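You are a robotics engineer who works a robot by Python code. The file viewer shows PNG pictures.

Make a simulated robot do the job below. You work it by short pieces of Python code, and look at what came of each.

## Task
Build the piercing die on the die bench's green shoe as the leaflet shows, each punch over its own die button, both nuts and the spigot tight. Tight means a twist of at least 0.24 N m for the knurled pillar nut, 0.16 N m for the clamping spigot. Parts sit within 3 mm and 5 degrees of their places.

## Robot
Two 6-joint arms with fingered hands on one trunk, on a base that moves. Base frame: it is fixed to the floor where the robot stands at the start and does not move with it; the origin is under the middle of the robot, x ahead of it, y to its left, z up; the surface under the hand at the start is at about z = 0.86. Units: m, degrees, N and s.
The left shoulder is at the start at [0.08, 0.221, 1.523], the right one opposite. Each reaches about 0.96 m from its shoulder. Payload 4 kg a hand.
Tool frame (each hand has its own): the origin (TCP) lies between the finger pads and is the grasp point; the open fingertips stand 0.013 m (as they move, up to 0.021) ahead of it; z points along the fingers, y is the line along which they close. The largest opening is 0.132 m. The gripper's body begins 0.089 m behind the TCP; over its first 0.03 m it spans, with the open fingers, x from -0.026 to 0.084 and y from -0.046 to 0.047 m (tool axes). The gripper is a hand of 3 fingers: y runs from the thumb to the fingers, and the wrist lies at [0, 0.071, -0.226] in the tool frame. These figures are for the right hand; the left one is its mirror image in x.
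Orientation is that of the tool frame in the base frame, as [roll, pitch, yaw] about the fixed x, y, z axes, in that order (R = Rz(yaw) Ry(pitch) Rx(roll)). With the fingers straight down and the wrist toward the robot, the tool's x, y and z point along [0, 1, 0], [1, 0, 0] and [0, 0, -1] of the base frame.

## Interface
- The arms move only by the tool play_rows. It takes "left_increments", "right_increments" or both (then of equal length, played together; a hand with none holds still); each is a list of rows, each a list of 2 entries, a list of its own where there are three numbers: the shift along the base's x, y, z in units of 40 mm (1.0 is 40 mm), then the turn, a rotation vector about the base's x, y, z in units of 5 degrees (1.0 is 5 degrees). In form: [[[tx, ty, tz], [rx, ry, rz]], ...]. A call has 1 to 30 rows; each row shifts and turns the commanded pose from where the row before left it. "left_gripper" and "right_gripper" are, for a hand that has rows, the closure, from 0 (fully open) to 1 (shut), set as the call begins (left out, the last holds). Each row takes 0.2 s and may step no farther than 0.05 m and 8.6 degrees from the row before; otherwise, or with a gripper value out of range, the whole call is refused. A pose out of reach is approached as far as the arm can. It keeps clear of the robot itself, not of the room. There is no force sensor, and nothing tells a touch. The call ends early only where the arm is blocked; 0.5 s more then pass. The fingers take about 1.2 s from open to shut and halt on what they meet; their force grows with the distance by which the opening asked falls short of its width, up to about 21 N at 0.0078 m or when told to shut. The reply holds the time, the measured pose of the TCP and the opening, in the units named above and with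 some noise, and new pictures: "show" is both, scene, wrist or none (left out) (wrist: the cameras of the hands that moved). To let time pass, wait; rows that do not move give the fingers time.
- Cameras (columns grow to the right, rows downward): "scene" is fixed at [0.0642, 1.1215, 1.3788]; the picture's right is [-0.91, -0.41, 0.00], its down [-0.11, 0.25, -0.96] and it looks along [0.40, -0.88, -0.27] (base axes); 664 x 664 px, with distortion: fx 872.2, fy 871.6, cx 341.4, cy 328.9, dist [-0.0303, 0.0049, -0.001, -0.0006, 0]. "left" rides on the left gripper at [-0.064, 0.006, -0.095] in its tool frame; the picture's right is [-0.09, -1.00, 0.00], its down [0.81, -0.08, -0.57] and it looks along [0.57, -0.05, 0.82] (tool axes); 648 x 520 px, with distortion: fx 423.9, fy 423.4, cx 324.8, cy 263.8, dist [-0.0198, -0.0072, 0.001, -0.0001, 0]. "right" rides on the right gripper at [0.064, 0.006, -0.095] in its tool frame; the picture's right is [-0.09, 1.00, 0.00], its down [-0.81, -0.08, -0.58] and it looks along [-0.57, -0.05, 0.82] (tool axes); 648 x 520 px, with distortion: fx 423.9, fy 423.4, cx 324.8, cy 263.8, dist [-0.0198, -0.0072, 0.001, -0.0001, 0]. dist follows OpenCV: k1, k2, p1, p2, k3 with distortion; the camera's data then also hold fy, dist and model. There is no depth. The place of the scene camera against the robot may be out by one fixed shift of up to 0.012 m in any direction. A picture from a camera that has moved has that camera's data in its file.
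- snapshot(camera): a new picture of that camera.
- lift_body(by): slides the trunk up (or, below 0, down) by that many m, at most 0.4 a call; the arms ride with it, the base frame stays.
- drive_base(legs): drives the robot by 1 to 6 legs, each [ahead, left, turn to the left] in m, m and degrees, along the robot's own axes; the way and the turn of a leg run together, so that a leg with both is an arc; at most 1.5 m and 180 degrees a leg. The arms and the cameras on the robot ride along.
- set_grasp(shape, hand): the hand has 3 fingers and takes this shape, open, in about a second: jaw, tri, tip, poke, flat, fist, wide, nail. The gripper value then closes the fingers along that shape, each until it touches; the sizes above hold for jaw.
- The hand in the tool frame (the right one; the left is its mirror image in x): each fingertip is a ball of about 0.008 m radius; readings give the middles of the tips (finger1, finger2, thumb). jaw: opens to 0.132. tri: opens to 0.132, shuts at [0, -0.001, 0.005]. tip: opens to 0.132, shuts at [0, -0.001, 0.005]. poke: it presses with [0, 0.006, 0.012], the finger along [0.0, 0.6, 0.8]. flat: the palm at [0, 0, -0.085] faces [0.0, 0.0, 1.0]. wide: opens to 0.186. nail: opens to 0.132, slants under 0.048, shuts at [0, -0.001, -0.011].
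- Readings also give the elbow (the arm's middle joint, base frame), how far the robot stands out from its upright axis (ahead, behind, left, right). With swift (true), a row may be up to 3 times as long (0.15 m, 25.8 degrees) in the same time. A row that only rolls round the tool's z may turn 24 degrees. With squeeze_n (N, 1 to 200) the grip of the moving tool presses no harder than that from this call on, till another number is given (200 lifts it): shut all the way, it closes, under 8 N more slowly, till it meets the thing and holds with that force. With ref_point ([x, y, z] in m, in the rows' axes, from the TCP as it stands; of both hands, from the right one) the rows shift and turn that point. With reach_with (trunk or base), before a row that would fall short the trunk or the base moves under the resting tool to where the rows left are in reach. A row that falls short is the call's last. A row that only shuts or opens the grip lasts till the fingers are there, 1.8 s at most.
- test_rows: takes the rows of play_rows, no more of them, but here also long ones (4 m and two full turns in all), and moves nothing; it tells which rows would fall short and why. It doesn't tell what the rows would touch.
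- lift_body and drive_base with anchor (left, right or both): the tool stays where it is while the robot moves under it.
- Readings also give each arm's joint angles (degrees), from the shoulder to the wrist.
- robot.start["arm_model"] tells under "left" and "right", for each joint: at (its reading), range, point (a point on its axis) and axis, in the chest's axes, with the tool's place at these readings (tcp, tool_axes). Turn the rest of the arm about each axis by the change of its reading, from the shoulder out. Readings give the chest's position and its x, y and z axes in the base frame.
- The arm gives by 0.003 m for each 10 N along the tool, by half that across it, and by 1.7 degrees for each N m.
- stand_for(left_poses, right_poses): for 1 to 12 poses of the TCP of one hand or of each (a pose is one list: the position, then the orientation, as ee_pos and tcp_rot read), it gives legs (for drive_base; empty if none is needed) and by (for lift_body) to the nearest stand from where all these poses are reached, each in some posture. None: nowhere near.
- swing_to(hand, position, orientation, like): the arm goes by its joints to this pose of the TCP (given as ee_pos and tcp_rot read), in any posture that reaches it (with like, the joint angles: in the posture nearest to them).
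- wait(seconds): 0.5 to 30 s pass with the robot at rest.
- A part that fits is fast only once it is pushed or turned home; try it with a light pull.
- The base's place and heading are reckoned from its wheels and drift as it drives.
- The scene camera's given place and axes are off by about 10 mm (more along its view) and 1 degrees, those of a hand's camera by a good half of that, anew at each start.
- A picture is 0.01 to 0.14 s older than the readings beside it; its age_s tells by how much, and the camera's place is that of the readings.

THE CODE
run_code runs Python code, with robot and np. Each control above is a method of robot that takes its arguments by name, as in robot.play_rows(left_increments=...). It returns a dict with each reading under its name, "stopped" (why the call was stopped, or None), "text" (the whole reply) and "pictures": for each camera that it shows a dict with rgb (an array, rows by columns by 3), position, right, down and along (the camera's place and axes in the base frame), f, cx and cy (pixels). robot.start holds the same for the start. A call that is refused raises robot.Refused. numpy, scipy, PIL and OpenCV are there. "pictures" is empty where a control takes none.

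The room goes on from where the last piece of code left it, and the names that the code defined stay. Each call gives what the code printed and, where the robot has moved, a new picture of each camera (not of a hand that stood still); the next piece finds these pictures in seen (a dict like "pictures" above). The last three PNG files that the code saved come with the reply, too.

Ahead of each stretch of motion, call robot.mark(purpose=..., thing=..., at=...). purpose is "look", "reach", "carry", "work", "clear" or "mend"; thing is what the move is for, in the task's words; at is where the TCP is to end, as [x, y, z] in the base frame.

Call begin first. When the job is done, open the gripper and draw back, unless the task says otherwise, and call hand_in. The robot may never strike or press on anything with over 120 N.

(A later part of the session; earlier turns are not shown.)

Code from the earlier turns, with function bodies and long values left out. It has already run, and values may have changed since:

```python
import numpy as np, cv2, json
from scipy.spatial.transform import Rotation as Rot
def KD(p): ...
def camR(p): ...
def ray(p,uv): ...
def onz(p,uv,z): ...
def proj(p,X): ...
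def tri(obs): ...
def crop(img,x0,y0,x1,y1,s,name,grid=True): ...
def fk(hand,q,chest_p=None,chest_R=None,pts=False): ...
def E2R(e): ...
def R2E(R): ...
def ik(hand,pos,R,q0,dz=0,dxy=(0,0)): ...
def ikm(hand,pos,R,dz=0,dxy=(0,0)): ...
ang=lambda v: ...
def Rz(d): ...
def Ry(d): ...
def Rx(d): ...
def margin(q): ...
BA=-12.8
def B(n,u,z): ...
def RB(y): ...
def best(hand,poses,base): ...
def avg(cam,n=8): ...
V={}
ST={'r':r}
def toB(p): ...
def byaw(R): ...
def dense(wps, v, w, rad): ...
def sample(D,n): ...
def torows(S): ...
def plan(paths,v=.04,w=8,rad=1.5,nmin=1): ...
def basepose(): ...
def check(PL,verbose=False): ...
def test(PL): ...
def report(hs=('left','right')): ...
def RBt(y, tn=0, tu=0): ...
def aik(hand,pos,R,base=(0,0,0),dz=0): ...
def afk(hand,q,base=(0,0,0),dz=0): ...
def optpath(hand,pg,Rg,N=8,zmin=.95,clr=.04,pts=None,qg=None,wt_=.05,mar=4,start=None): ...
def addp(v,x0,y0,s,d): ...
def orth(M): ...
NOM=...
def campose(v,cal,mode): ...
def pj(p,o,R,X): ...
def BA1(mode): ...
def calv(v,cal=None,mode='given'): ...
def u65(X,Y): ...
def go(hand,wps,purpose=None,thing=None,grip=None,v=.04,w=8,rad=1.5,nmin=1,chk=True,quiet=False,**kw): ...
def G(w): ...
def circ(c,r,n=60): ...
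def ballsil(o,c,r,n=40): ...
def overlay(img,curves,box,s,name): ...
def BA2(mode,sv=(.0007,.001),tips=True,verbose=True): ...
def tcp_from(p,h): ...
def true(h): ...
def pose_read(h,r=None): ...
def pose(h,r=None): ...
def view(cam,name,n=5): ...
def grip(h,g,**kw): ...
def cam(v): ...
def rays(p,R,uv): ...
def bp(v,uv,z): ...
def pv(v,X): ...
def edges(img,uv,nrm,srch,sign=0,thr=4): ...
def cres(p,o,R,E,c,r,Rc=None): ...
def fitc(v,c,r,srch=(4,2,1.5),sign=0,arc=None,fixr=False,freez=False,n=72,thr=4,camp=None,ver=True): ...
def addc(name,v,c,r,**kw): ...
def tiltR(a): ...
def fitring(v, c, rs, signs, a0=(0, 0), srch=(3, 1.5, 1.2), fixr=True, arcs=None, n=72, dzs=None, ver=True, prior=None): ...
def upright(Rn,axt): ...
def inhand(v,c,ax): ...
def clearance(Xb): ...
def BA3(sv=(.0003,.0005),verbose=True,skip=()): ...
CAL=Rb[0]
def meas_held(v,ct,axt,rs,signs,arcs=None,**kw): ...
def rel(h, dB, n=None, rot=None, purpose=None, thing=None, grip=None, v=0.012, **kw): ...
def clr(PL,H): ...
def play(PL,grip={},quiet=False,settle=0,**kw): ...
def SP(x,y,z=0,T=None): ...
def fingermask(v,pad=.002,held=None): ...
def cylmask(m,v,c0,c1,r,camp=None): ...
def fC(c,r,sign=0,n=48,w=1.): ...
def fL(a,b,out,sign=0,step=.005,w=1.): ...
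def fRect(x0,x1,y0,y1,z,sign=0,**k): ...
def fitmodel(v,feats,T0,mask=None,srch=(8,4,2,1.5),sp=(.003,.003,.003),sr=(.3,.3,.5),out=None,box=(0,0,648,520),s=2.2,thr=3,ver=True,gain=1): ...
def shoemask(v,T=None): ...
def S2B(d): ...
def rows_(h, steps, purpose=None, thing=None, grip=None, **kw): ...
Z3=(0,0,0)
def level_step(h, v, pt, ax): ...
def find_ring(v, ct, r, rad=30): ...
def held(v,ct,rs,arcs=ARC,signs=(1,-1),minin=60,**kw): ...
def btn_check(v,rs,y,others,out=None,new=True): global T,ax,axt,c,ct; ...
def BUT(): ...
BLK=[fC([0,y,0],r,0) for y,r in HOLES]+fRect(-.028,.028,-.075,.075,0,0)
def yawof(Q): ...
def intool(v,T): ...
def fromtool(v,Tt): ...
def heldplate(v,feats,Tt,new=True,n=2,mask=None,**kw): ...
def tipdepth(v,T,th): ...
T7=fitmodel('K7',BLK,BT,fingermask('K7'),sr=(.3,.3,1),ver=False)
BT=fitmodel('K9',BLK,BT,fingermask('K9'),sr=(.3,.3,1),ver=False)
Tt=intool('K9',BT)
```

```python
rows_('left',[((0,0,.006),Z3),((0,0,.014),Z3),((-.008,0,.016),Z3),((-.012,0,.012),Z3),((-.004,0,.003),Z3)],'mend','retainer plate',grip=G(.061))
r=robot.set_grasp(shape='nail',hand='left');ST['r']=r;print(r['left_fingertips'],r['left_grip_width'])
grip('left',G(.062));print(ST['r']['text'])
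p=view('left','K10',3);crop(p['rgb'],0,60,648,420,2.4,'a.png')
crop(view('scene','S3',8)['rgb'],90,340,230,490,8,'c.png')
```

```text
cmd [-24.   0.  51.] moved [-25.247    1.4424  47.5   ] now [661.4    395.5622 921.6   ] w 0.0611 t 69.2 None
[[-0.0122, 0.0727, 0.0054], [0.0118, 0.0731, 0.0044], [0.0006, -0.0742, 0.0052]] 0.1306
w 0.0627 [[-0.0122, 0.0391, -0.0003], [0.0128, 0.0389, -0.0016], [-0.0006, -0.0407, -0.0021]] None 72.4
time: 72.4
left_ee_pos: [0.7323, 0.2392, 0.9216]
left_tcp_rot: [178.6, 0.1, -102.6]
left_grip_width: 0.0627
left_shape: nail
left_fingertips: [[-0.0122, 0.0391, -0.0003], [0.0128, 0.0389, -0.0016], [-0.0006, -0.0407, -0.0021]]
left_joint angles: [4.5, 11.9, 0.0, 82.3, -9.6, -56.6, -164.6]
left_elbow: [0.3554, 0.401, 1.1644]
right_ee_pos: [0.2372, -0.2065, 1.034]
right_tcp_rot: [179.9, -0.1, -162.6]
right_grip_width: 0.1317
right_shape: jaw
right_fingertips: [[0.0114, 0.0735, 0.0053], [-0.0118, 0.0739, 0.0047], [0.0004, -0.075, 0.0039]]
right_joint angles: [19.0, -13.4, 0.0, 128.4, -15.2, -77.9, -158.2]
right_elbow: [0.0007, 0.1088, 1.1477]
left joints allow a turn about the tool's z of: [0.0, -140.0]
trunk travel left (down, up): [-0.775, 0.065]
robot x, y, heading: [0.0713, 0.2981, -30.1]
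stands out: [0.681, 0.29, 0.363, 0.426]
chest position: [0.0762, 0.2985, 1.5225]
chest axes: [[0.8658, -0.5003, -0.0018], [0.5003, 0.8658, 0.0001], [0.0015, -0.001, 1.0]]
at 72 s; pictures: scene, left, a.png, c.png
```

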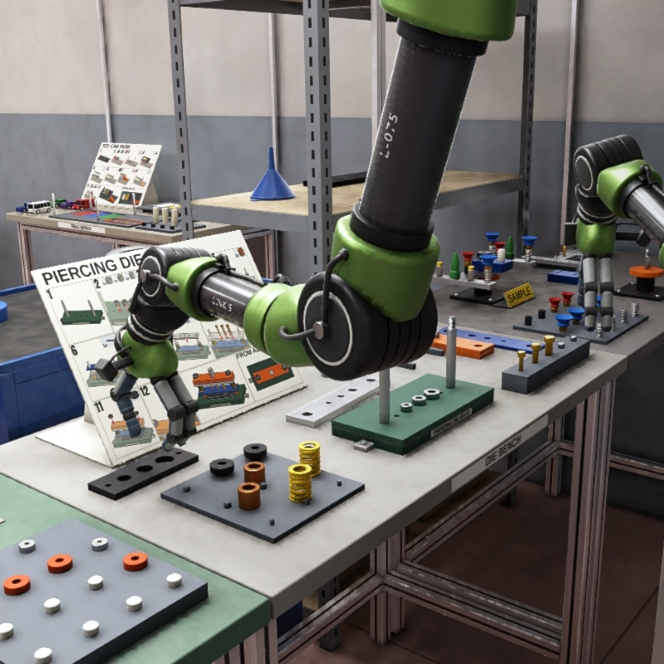

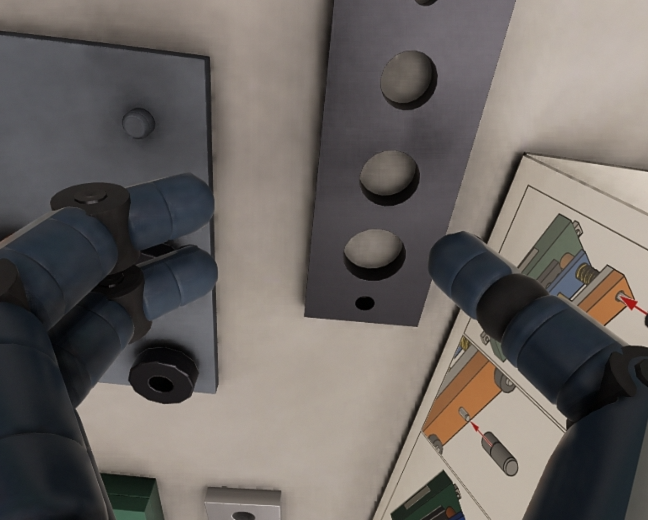

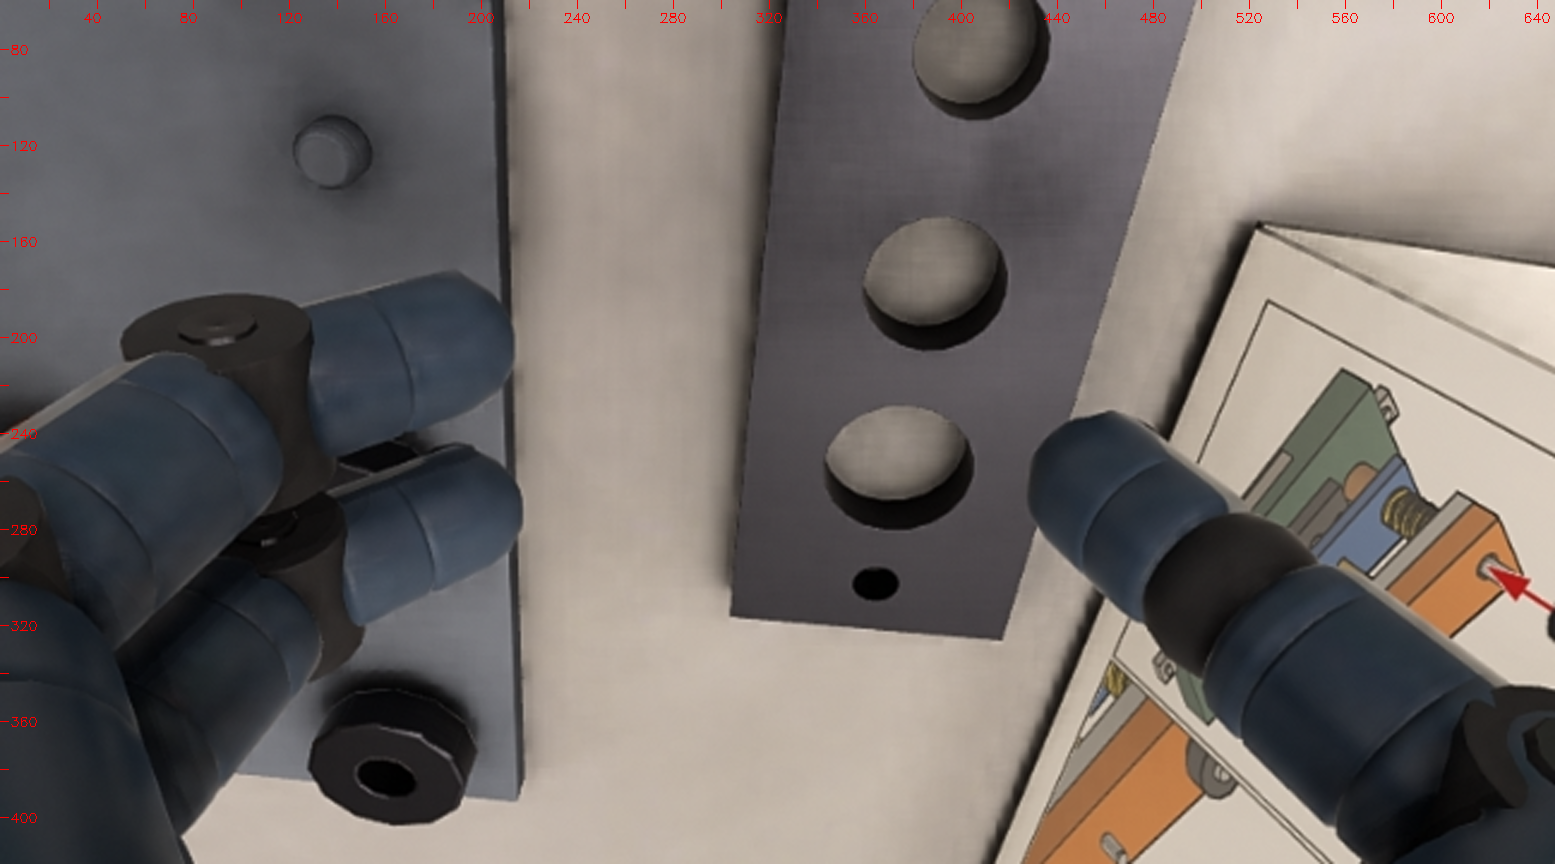

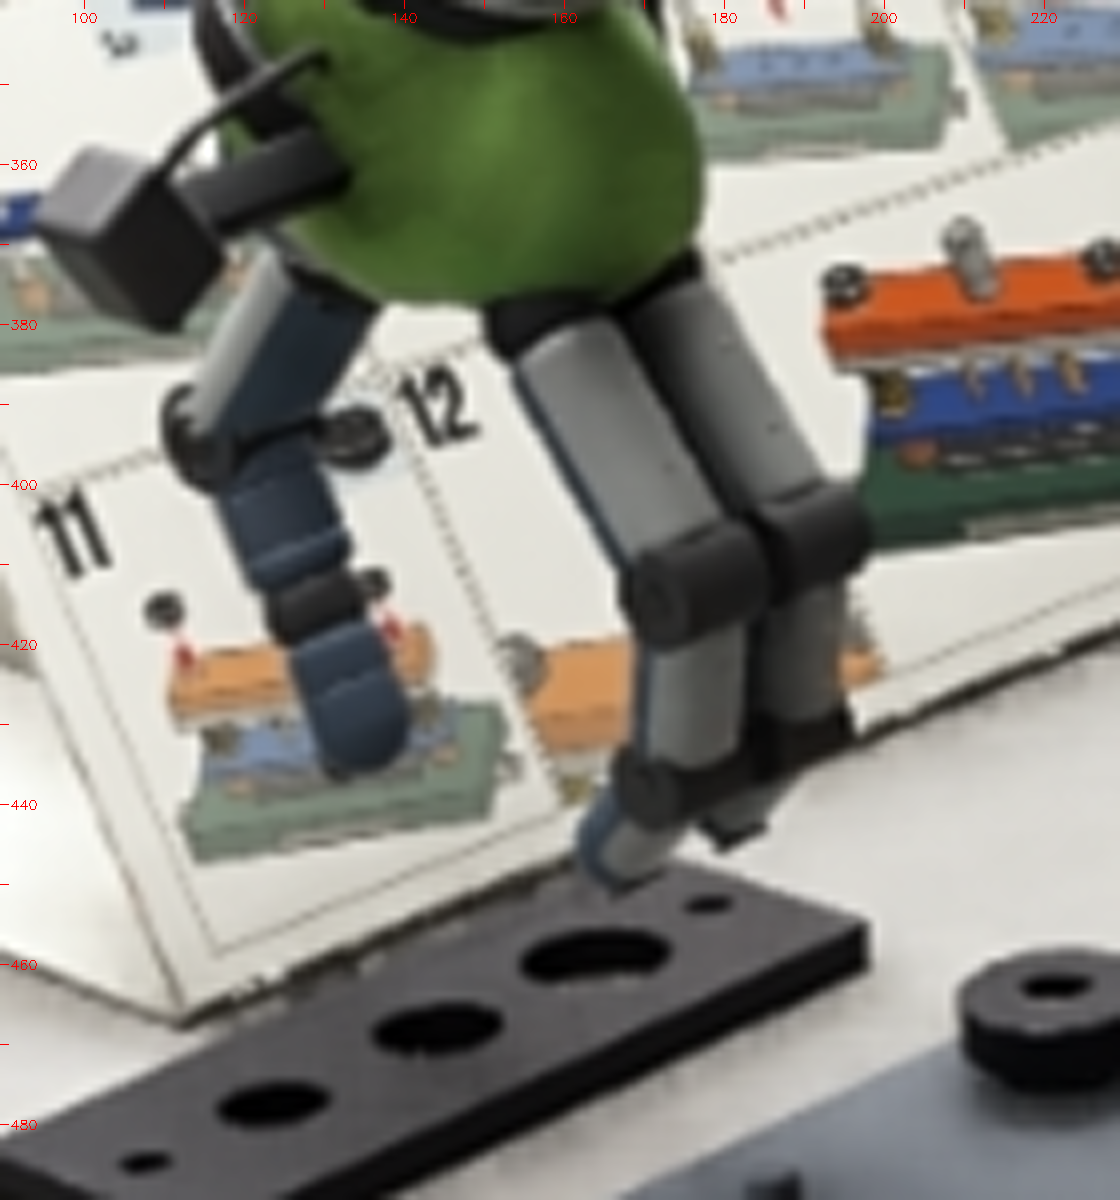

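```python
BT=fitmodel('K10',BLK,BT,fingermask('K10',pad=.004),sr=(.3,.3,1),ver=False)
robot.mark(purpose='mend',thing='retainer plate',at=list(map(float,BT[0]+[0,0,.004])))
r=robot.set_grasp(shape='jaw',hand='left');ST['r']=r
R=RBt(yawof(BT[1])-90,-1.0);tg=BT[0]+BT[1]@[-.0015,.0005,0]+[0,0,.019]
p0,_=pose('left')
go('left',[(p0+B(.003,0,0),R),(p0+B(.012,0,-.006),R),(tg+[0,0,.012],R),(tg,R)],v=.008,grip=G(.061),settle=1)
view('left','K11',2);BT=fitmodel('K11',BLK,BT,fingermask('K11'),sr=(.3,.3,1),ver=False)
Tt=intool('K11',BT);print(Tt[0]*1000,Tt[1]);tipdepth('K11',BT,.01)
```

```text
left B [0.684  0.3967 0.8883] byaw 270.15 z [-0.0217 -0.0046 -0.9998] w 0.0602 [5.5, 15.9, 0.0, 71.3, -9.5, -49.3, -164.2]
t 75.3 stopped None base [0.0713, 0.2981, -30.1] chest z 1.5225
  err mm [-0.857  -1.4183 -0.7804] deg [-0.2002  0.2926  0.1437]
[-0.7448 -1.6534 19.6094] [[ 0.0036 -1.      0.0083]
 [-0.9999 -0.0035  0.0158]
 [-0.0158 -0.0084 -0.9998]]
tips in part frame (z over bench) [[-39.6, 11.2, 24.5], [-39.3, -12.6, 25.1], [37.9, 0.2, 25.3]]
at 75 s; pictures: scene, left
```

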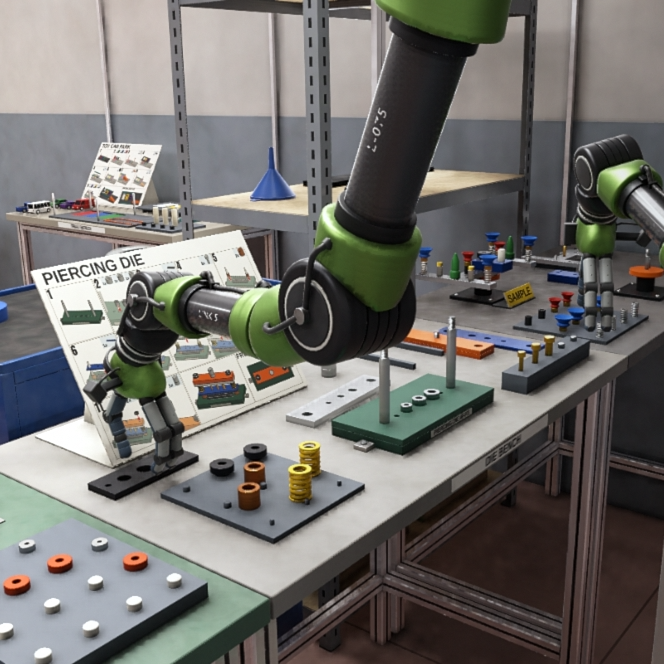

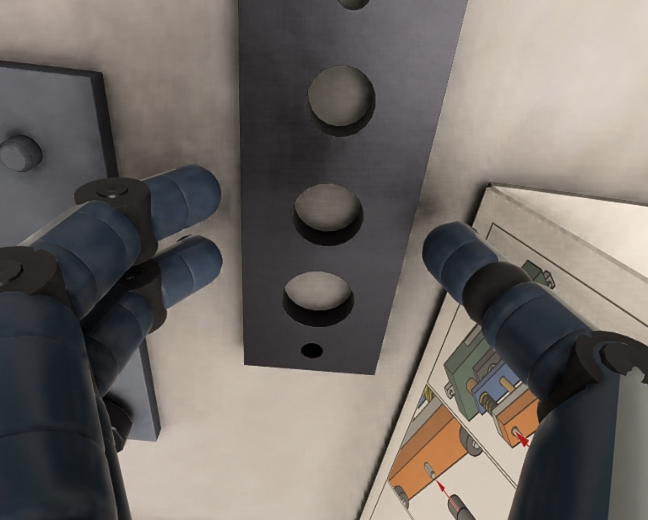

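```python
rows_('left',[((.0006,0,-.006),(.3,0,0)),((0,0,-.007),Z3),((0,0,-.005),Z3),((0,0,-.003),Z3),(Z3,Z3)],'mend','retainer plate')
BT,Tt=heldplate('K12',BLK,(Tt[0]-[0,0,.016],Tt[1]),hand='left',ver=False);tipdepth('K12',BT,.01)
grip('left',1,squeeze_n=12)
BT,Tt=heldplate('K13',BLK,Tt,hand='left',ver=False);tipdepth('K13',BT,.01)
crop(V['K13']['rgb'],150,140,500,330,4.5,'b.png')
```

```text
cmd [  0.6   0.  -21. ] moved [  1.7375  -0.4256 -15.5   ] now [686.5097 395.6268 873.2   ] w 0.0602 t 76.7 None
in tool [-0.7698  0.2896  3.6711] normal tool [0.1575 0.1056] lean B [ 0.3017 -0.2097] B [686.1605 397.292  869.3325] yaw -0.07
tips in part frame (z over bench) [[-37.9, 11.1, 8.1], [-38.3, -12.6, 9.2], [38.0, -1.0, 10.4]]
w 0.0548 [[-0.0113, 0.0359, 0.0052], [0.0123, 0.0349, 0.0047], [-0.0002, -0.0365, 0.0037]] None 77.6
in tool [-0.8315  0.3599  3.7487] normal tool [0.0943 0.2797] lean B [ 0.1931 -0.216 ] B [685.9922 397.2755 869.4737] yaw -0.08
tips in part frame (z over bench) [[-35.6, 10.4, 8.7], [-34.5, -13.2, 9.2], [36.9, -0.5, 9.9]]
at 78 s; pictures: scene, left, b.png
```

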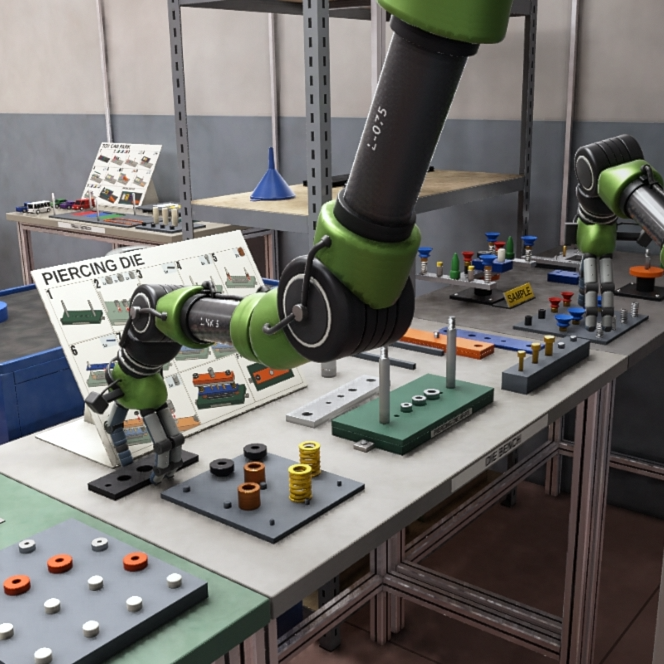

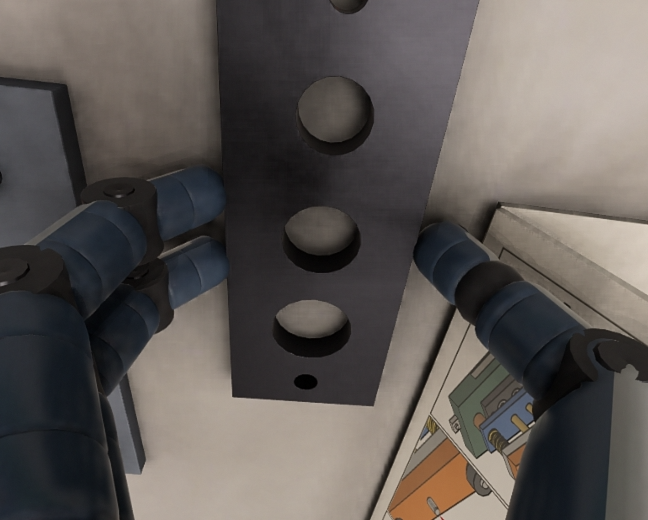

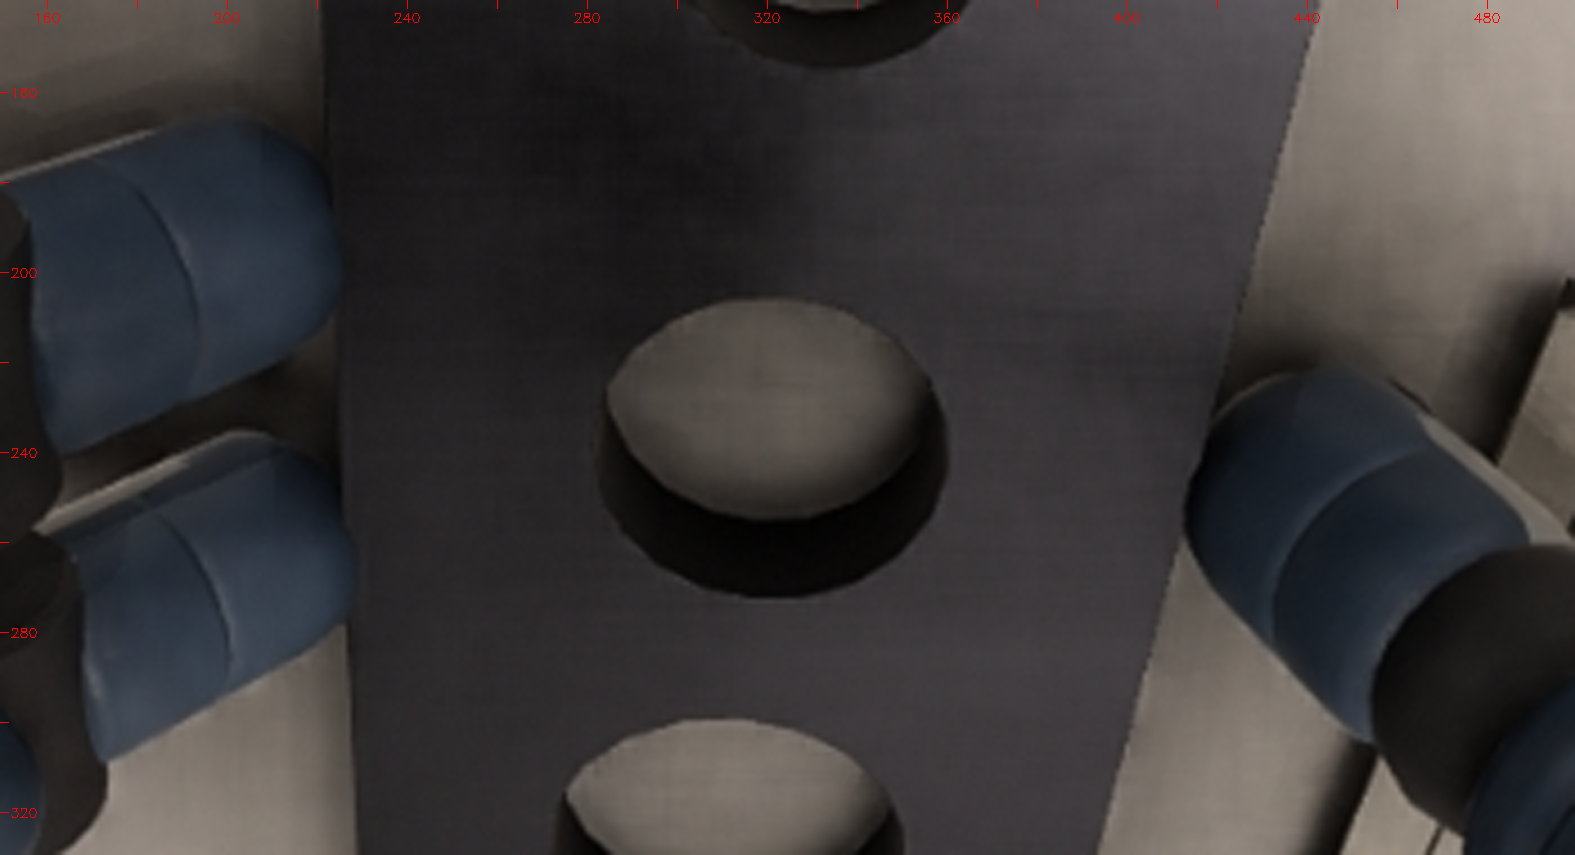

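```python
rows_('left',[((0,0,.002),Z3),((0,0,.002),Z3),((0,0,.0015),Z3),(Z3,Z3),((0,0,.002),Z3),((0,0,.002),Z3),((0,0,.001),Z3),(Z3,Z3)],'mend','retainer plate')
BT,Tt=heldplate('K14',BLK,Tt,hand='left',ver=False,srch=(12,6,3,1.5));tipdepth('K14',BT,.01)
crop(V['K14']['rgb'],150,140,500,330,4.5,'b.png')
```

```text
cmd [ 0.   0.  10.5] moved [-0.9174  1.3298  8.1   ] now [685.6144 396.8591 881.5   ] w 0.0424 t 79.9 None
in tool [-1.0093 -1.0654  9.4518] normal tool [-3.7848 -4.7225] lean B [5.4973 3.7961] B [686.5571 397.696  871.1673] yaw -0.54
tips in part frame (z over bench) [[-29.3, 10.5, 14.6], [-29.1, -13.2, 11.9], [24.9, -1.4, 18.6]]
at 80 s; pictures: scene, left, b.png
```

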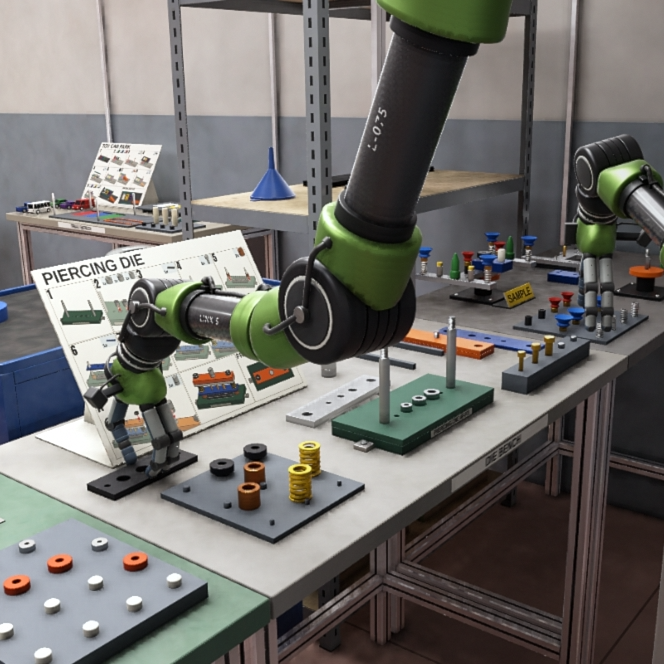

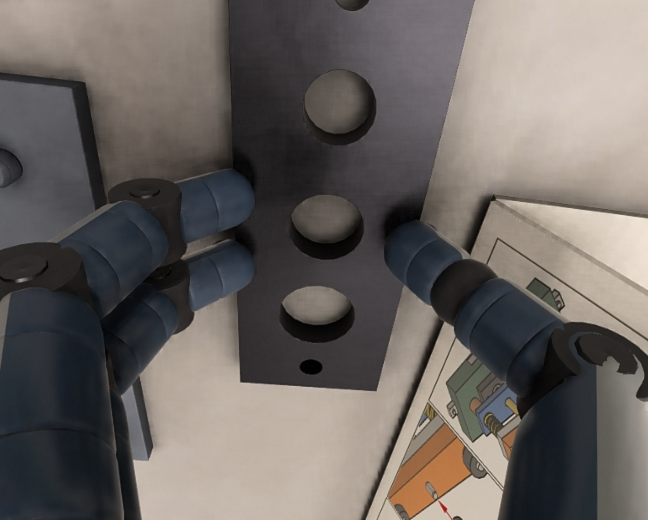

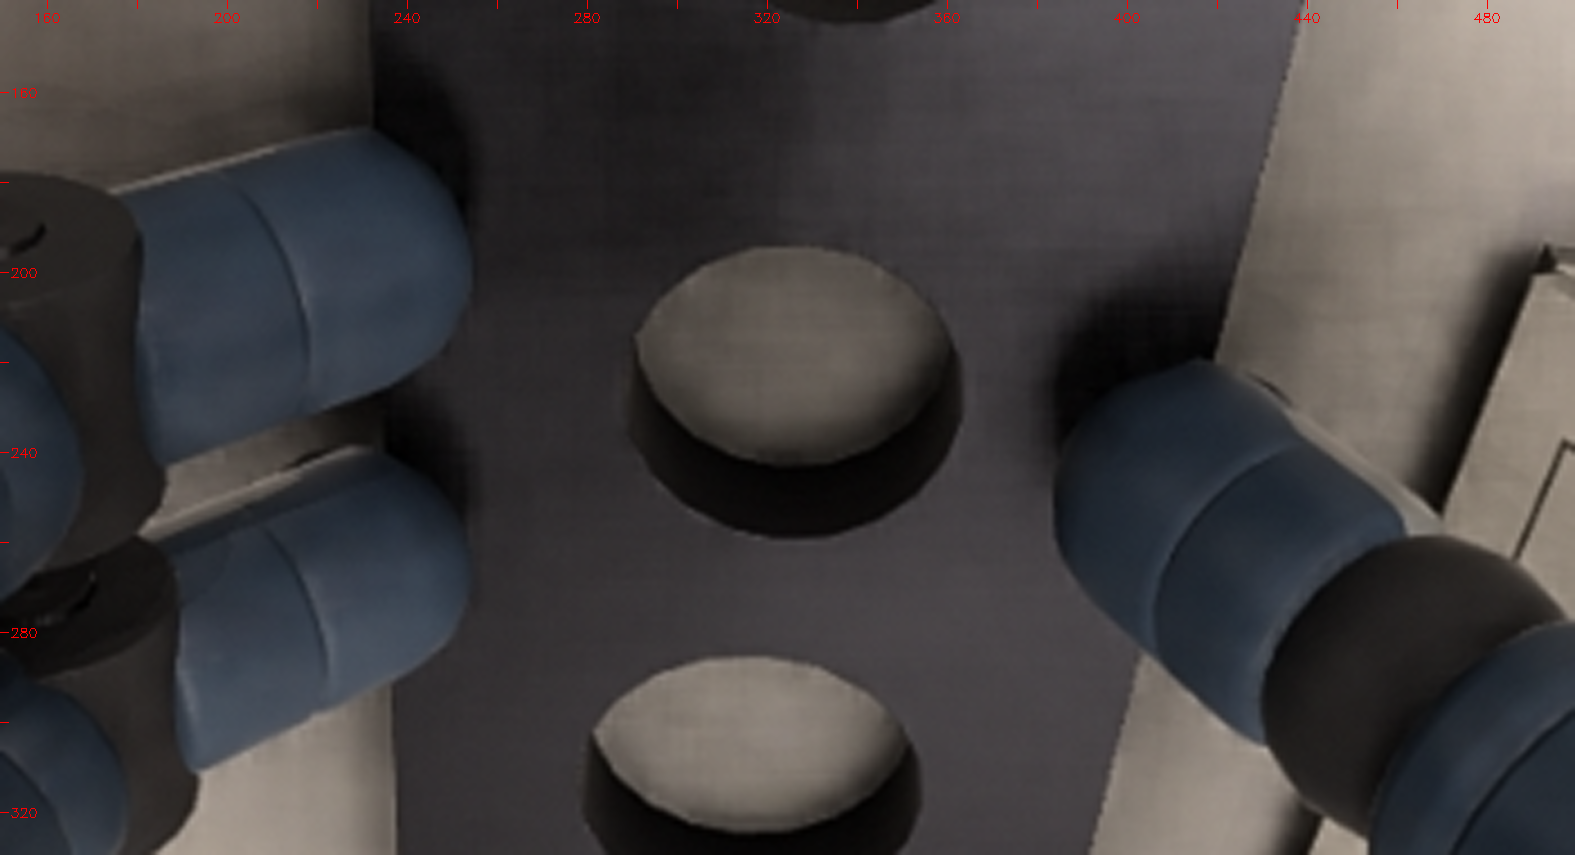

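```python
view('left','K15',8)
BT=fitmodel('K15',BLK,(B(.686,.3973,.8695),Rz(BA)),fingermask('K15'),sr=(.3,.3,1),ver=False);tipdepth('K15',BT,.01)
def toolpt(v,uv,x):
    h=V[v]['hand'];o=NOM[h][0]+NOM[h][1]@CAL[h][:3];R=NOM[h][1]@Rot.from_rotvec(CAL[h][3:]).as_matrix();d=rays(V[v],R,uv)[0];return (o+d*(x-o[0])/d[0])*1000
for v,dip in(('L2',(164,191)),('K2',(103,190)),('K10',(90,195)),('L5',(215,192)),('K15',(144,188))):
    q=toolpt(v,dip,-.0222);t=V[v]['tips'][0]*1000;print(v,q,t,'len',np.hypot(*(q-t)[1:]).round(1),'slant',np.degrees(np.arctan2(q[1]-t[1],t[2]-q[2])).round())
g=lambda v:np.clip((V[v]['rgb']/255.)**.6*255,0,255).astype(np.uint8)
crop(g('K15'),170,150,470,310,5,'a.png');crop(g('K10'),130,160,520,320,4,'b.png')
crop(view('scene','S3',10)['rgb'],110,430,190,495,16,'c.png')
```

```text
tips in part frame (z over bench) [[-28.7, 11.1, 18.1], [-28.9, -12.7, 17.1], [25.5, -1.2, 17.9]]
L2 [-22.2     37.6224 -14.5971] [-12.4  24.4   5.1] len 23.7 slant 34.0
K2 [-22.2     50.3628 -16.4795] [-12.   40.1   6.4] len 25.1 slant 24.0
K10 [-22.2     51.9537 -19.2674] [-12.2  39.1  -0.3] len 22.9 slant 34.0
L5 [-22.2     26.5569 -13.0079] [-11.8   9.7   4. ] len 23.9 slant 45.0
K15 [-22.2     42.3019 -13.9146] [-12.1  27.7   3.2] len 22.5 slant 40.0
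at 80 s; pictures: a.png, b.png, c.png
```

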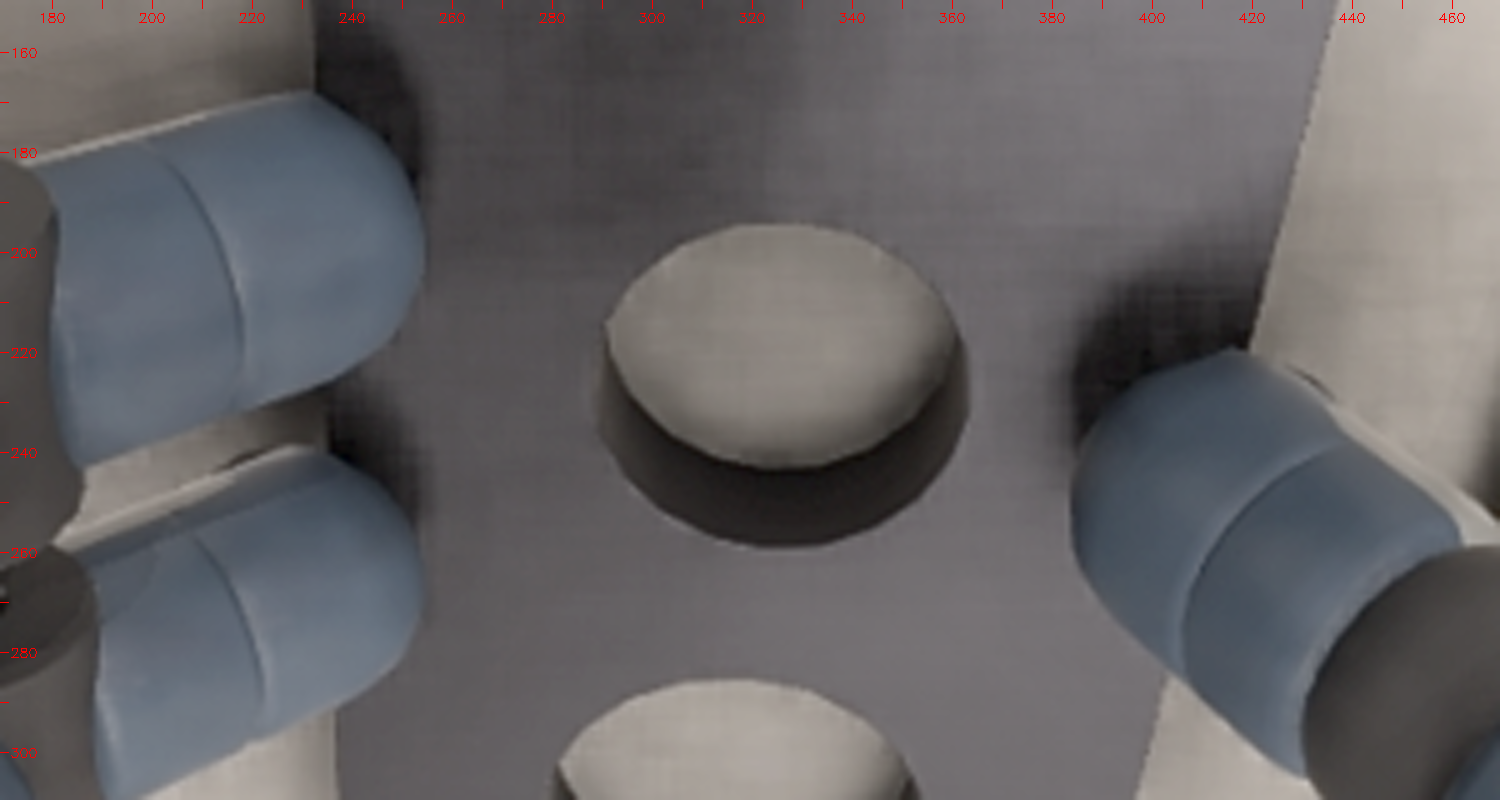

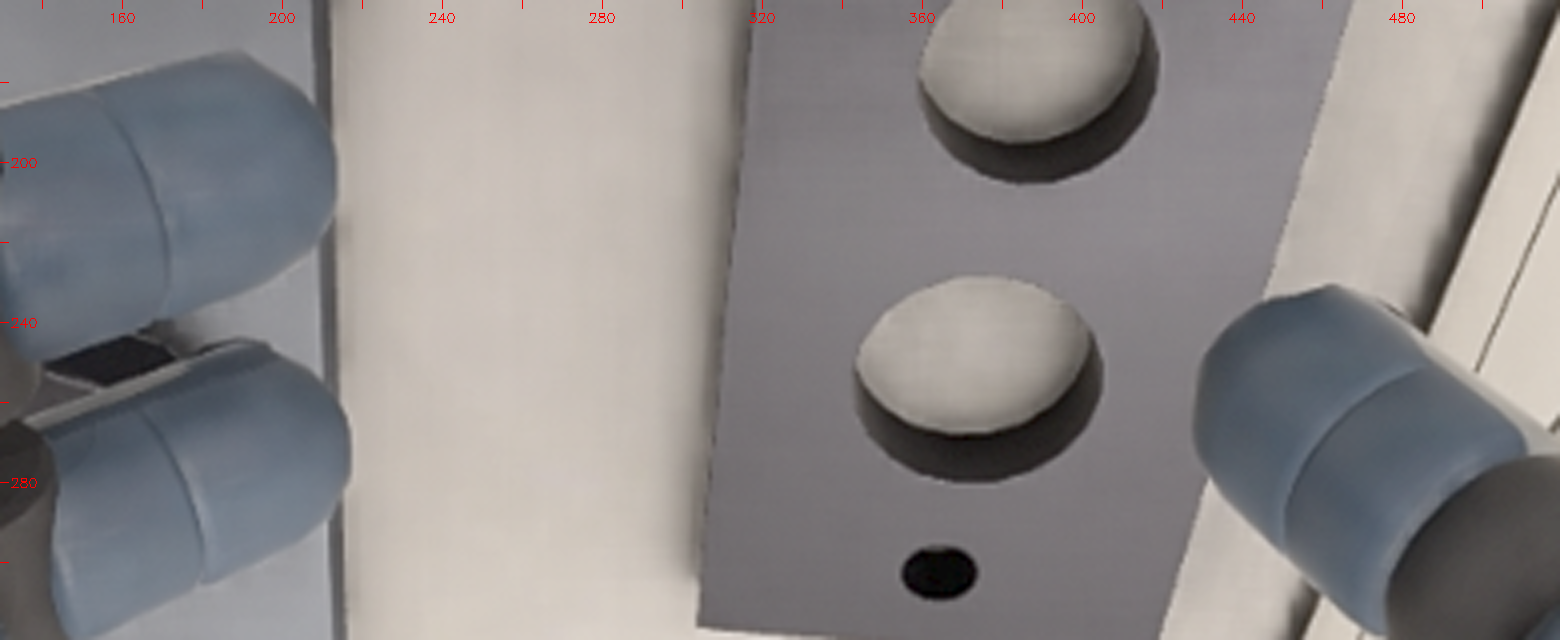

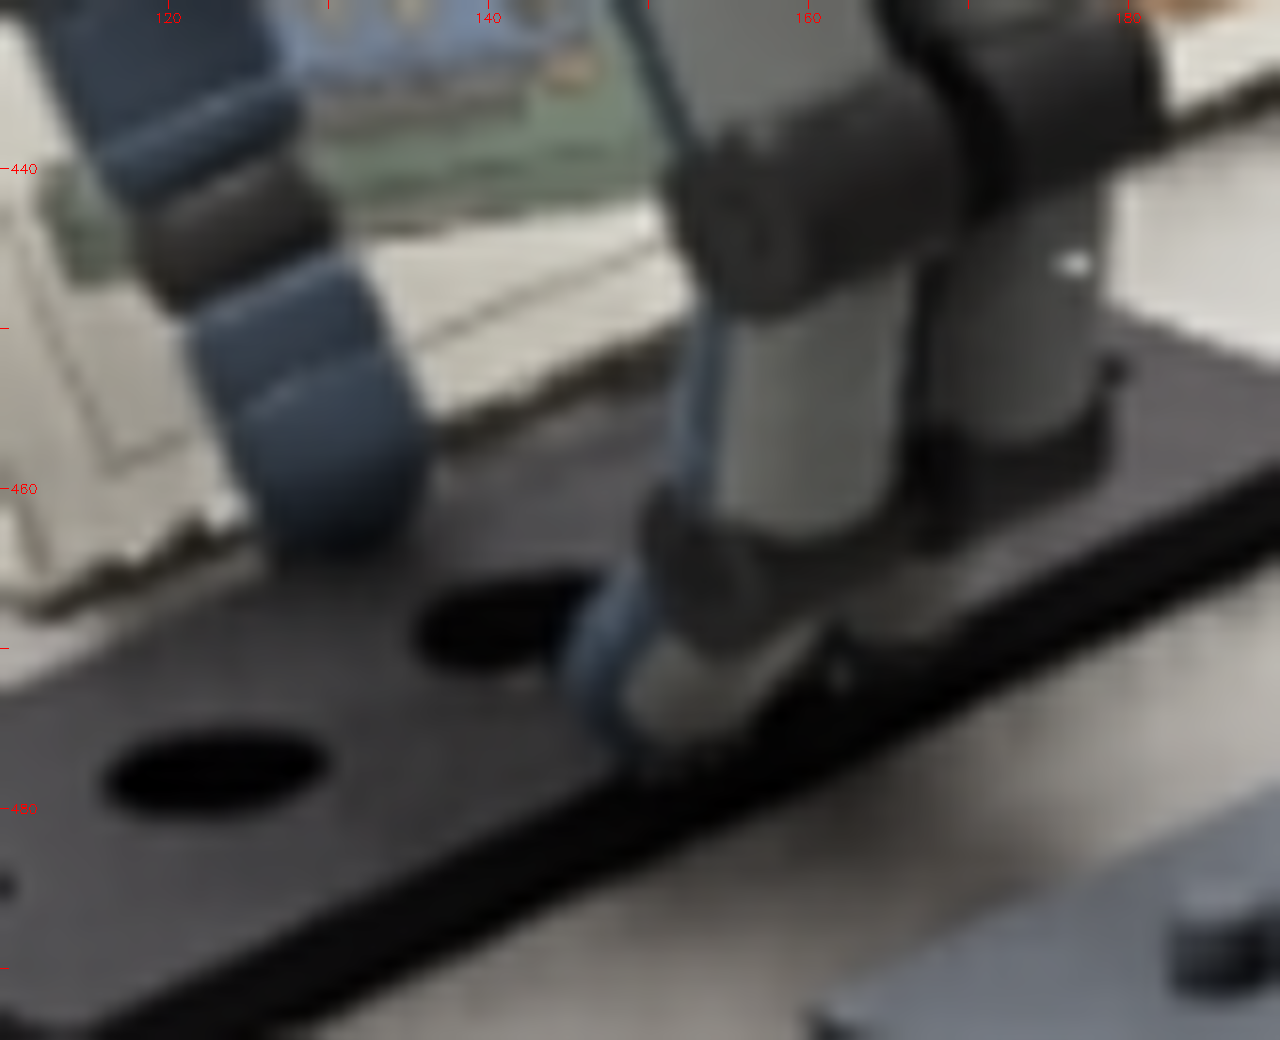

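```python
rows_('left',[((0,0,.001),Z3),(Z3,Z3),(Z3,Z3),((-.003,0,0),Z3),((-.004,0,0),Z3),((-.003,0,0),Z3),(Z3,Z3)],'mend','retainer plate',grip=1,squeeze_n=200)
view('left','K16',3)
def flatplate(v,feats,T0,uv,y,r,**kw):
    c1,_,_=fitc(v,bp(v,uv,T0[0][2]),r,sign=0,srch=(6,3,1.2),ver=False)
    return fitmodel(v,feats,(c1-T0[1]@[0,y,0],T0[1]),fingermask(v),sr=(.3,.3,2),**kw)
crop(g('K16'),170,130,470,370,5,'a.png');print(V['K16']['tips'])
```

```text
cmd [-10.   0.   1.] moved [-9.2238  0.8783  0.8   ] now [676.3906 397.7374 882.3   ] w 0.0416 t 81.6 None
[[-0.0116  0.0279  0.0043]
 [ 0.0127  0.0279  0.0057]
 [ 0.0001 -0.0266  0.0028]]
at 82 s; pictures: scene, left, a.png
```

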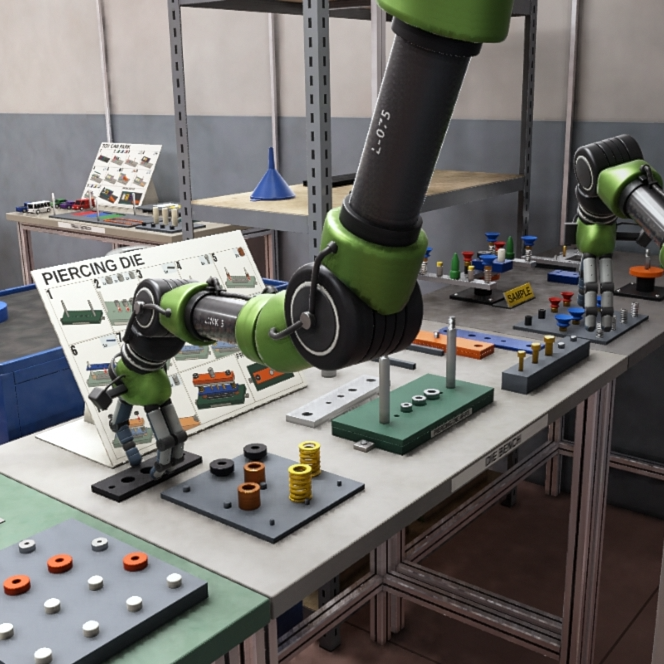

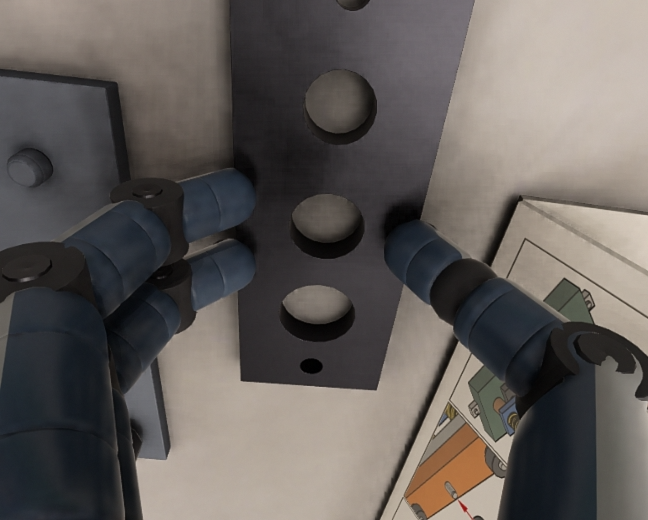

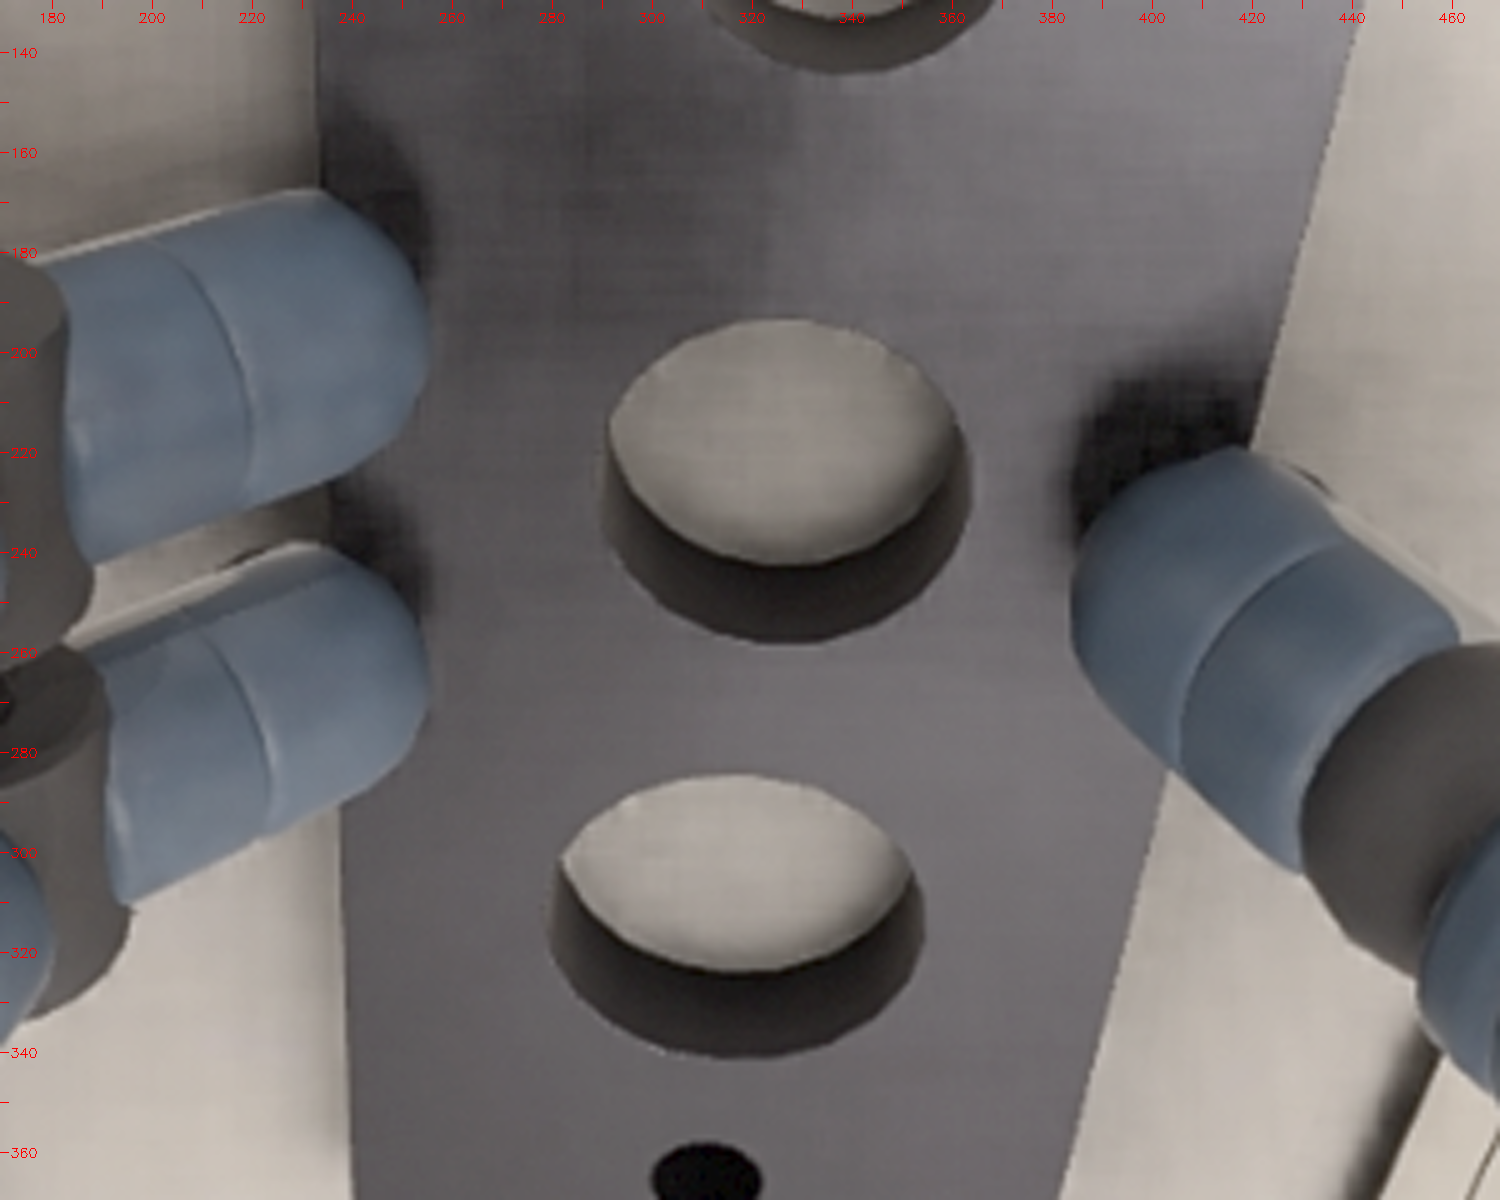

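```python
BT=flatplate('K16',BLK,BT,(316.5,313.5),-.036,.0136,ver=False);Tt=intool('K16',BT);print(toB(BT[0])*1000,Tt[0]*1000);tipdepth('K16',BT,.01)
rows_('left',[((0,0,.0015),Z3),((0,0,.0015),Z3),((0,0,.002),Z3),((0,0,.002),Z3),(Z3,Z3),(Z3,Z3)],'mend','retainer plate')
BT2,Tt2=heldplate('K17',BLK,Tt,hand='left',srch=(12,6,3,1.5),out='a.png');tipdepth('K17',BT2,.01)
```

```text
[679.0136 398.0868 870.8148] [-1.0484 -1.2918 11.4806]
tips in part frame (z over bench) [[-29.1, 10.6, 17.5], [-29.1, -13.7, 16.1], [25.4, -1.2, 18.4]]
cmd [0. 0. 7.] moved [-1.7996 -0.2038  3.3   ] now [674.5911 397.5336 885.6   ] w 0.0415 t 82.9 None
K17 shift mm [-0.2443  0.0196 -0.099 ] rot deg [-0.0186 -0.1143 -0.0172]
    [('c[ 0. 63.  0.]', 13, 13, 0.02), ('c[ 0. 36.  0.]', 44, 48, 0.07), ('c[0 0 0]', 44, 48, 0.13), ('c[  0. -36.   0.]', 46, 48, 0.2), ('c[  0. -63.   0.]', 48, 48, 0.28), ('l[-28.   0.   0.]', 15, 15, -0.11), ('l[28.  0.  0.]', 22, 22, 0.02), ('l[  0. -75.   0.]', 11, 11, -0.15)]
in tool [-1.0678 -1.0486 11.5824] normal tool [0.1106 0.7736] lean B [ 0.3416 -0.1539] B [674.6714 397.9506 872.8523] yaw 0.21
tips in part frame (z over bench) [[-28.8, 10.6, 17.7], [-28.9, -13.7, 16.3], [25.7, -1.2, 18.4]]
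at 83 s; pictures: scene, left, a.png
```

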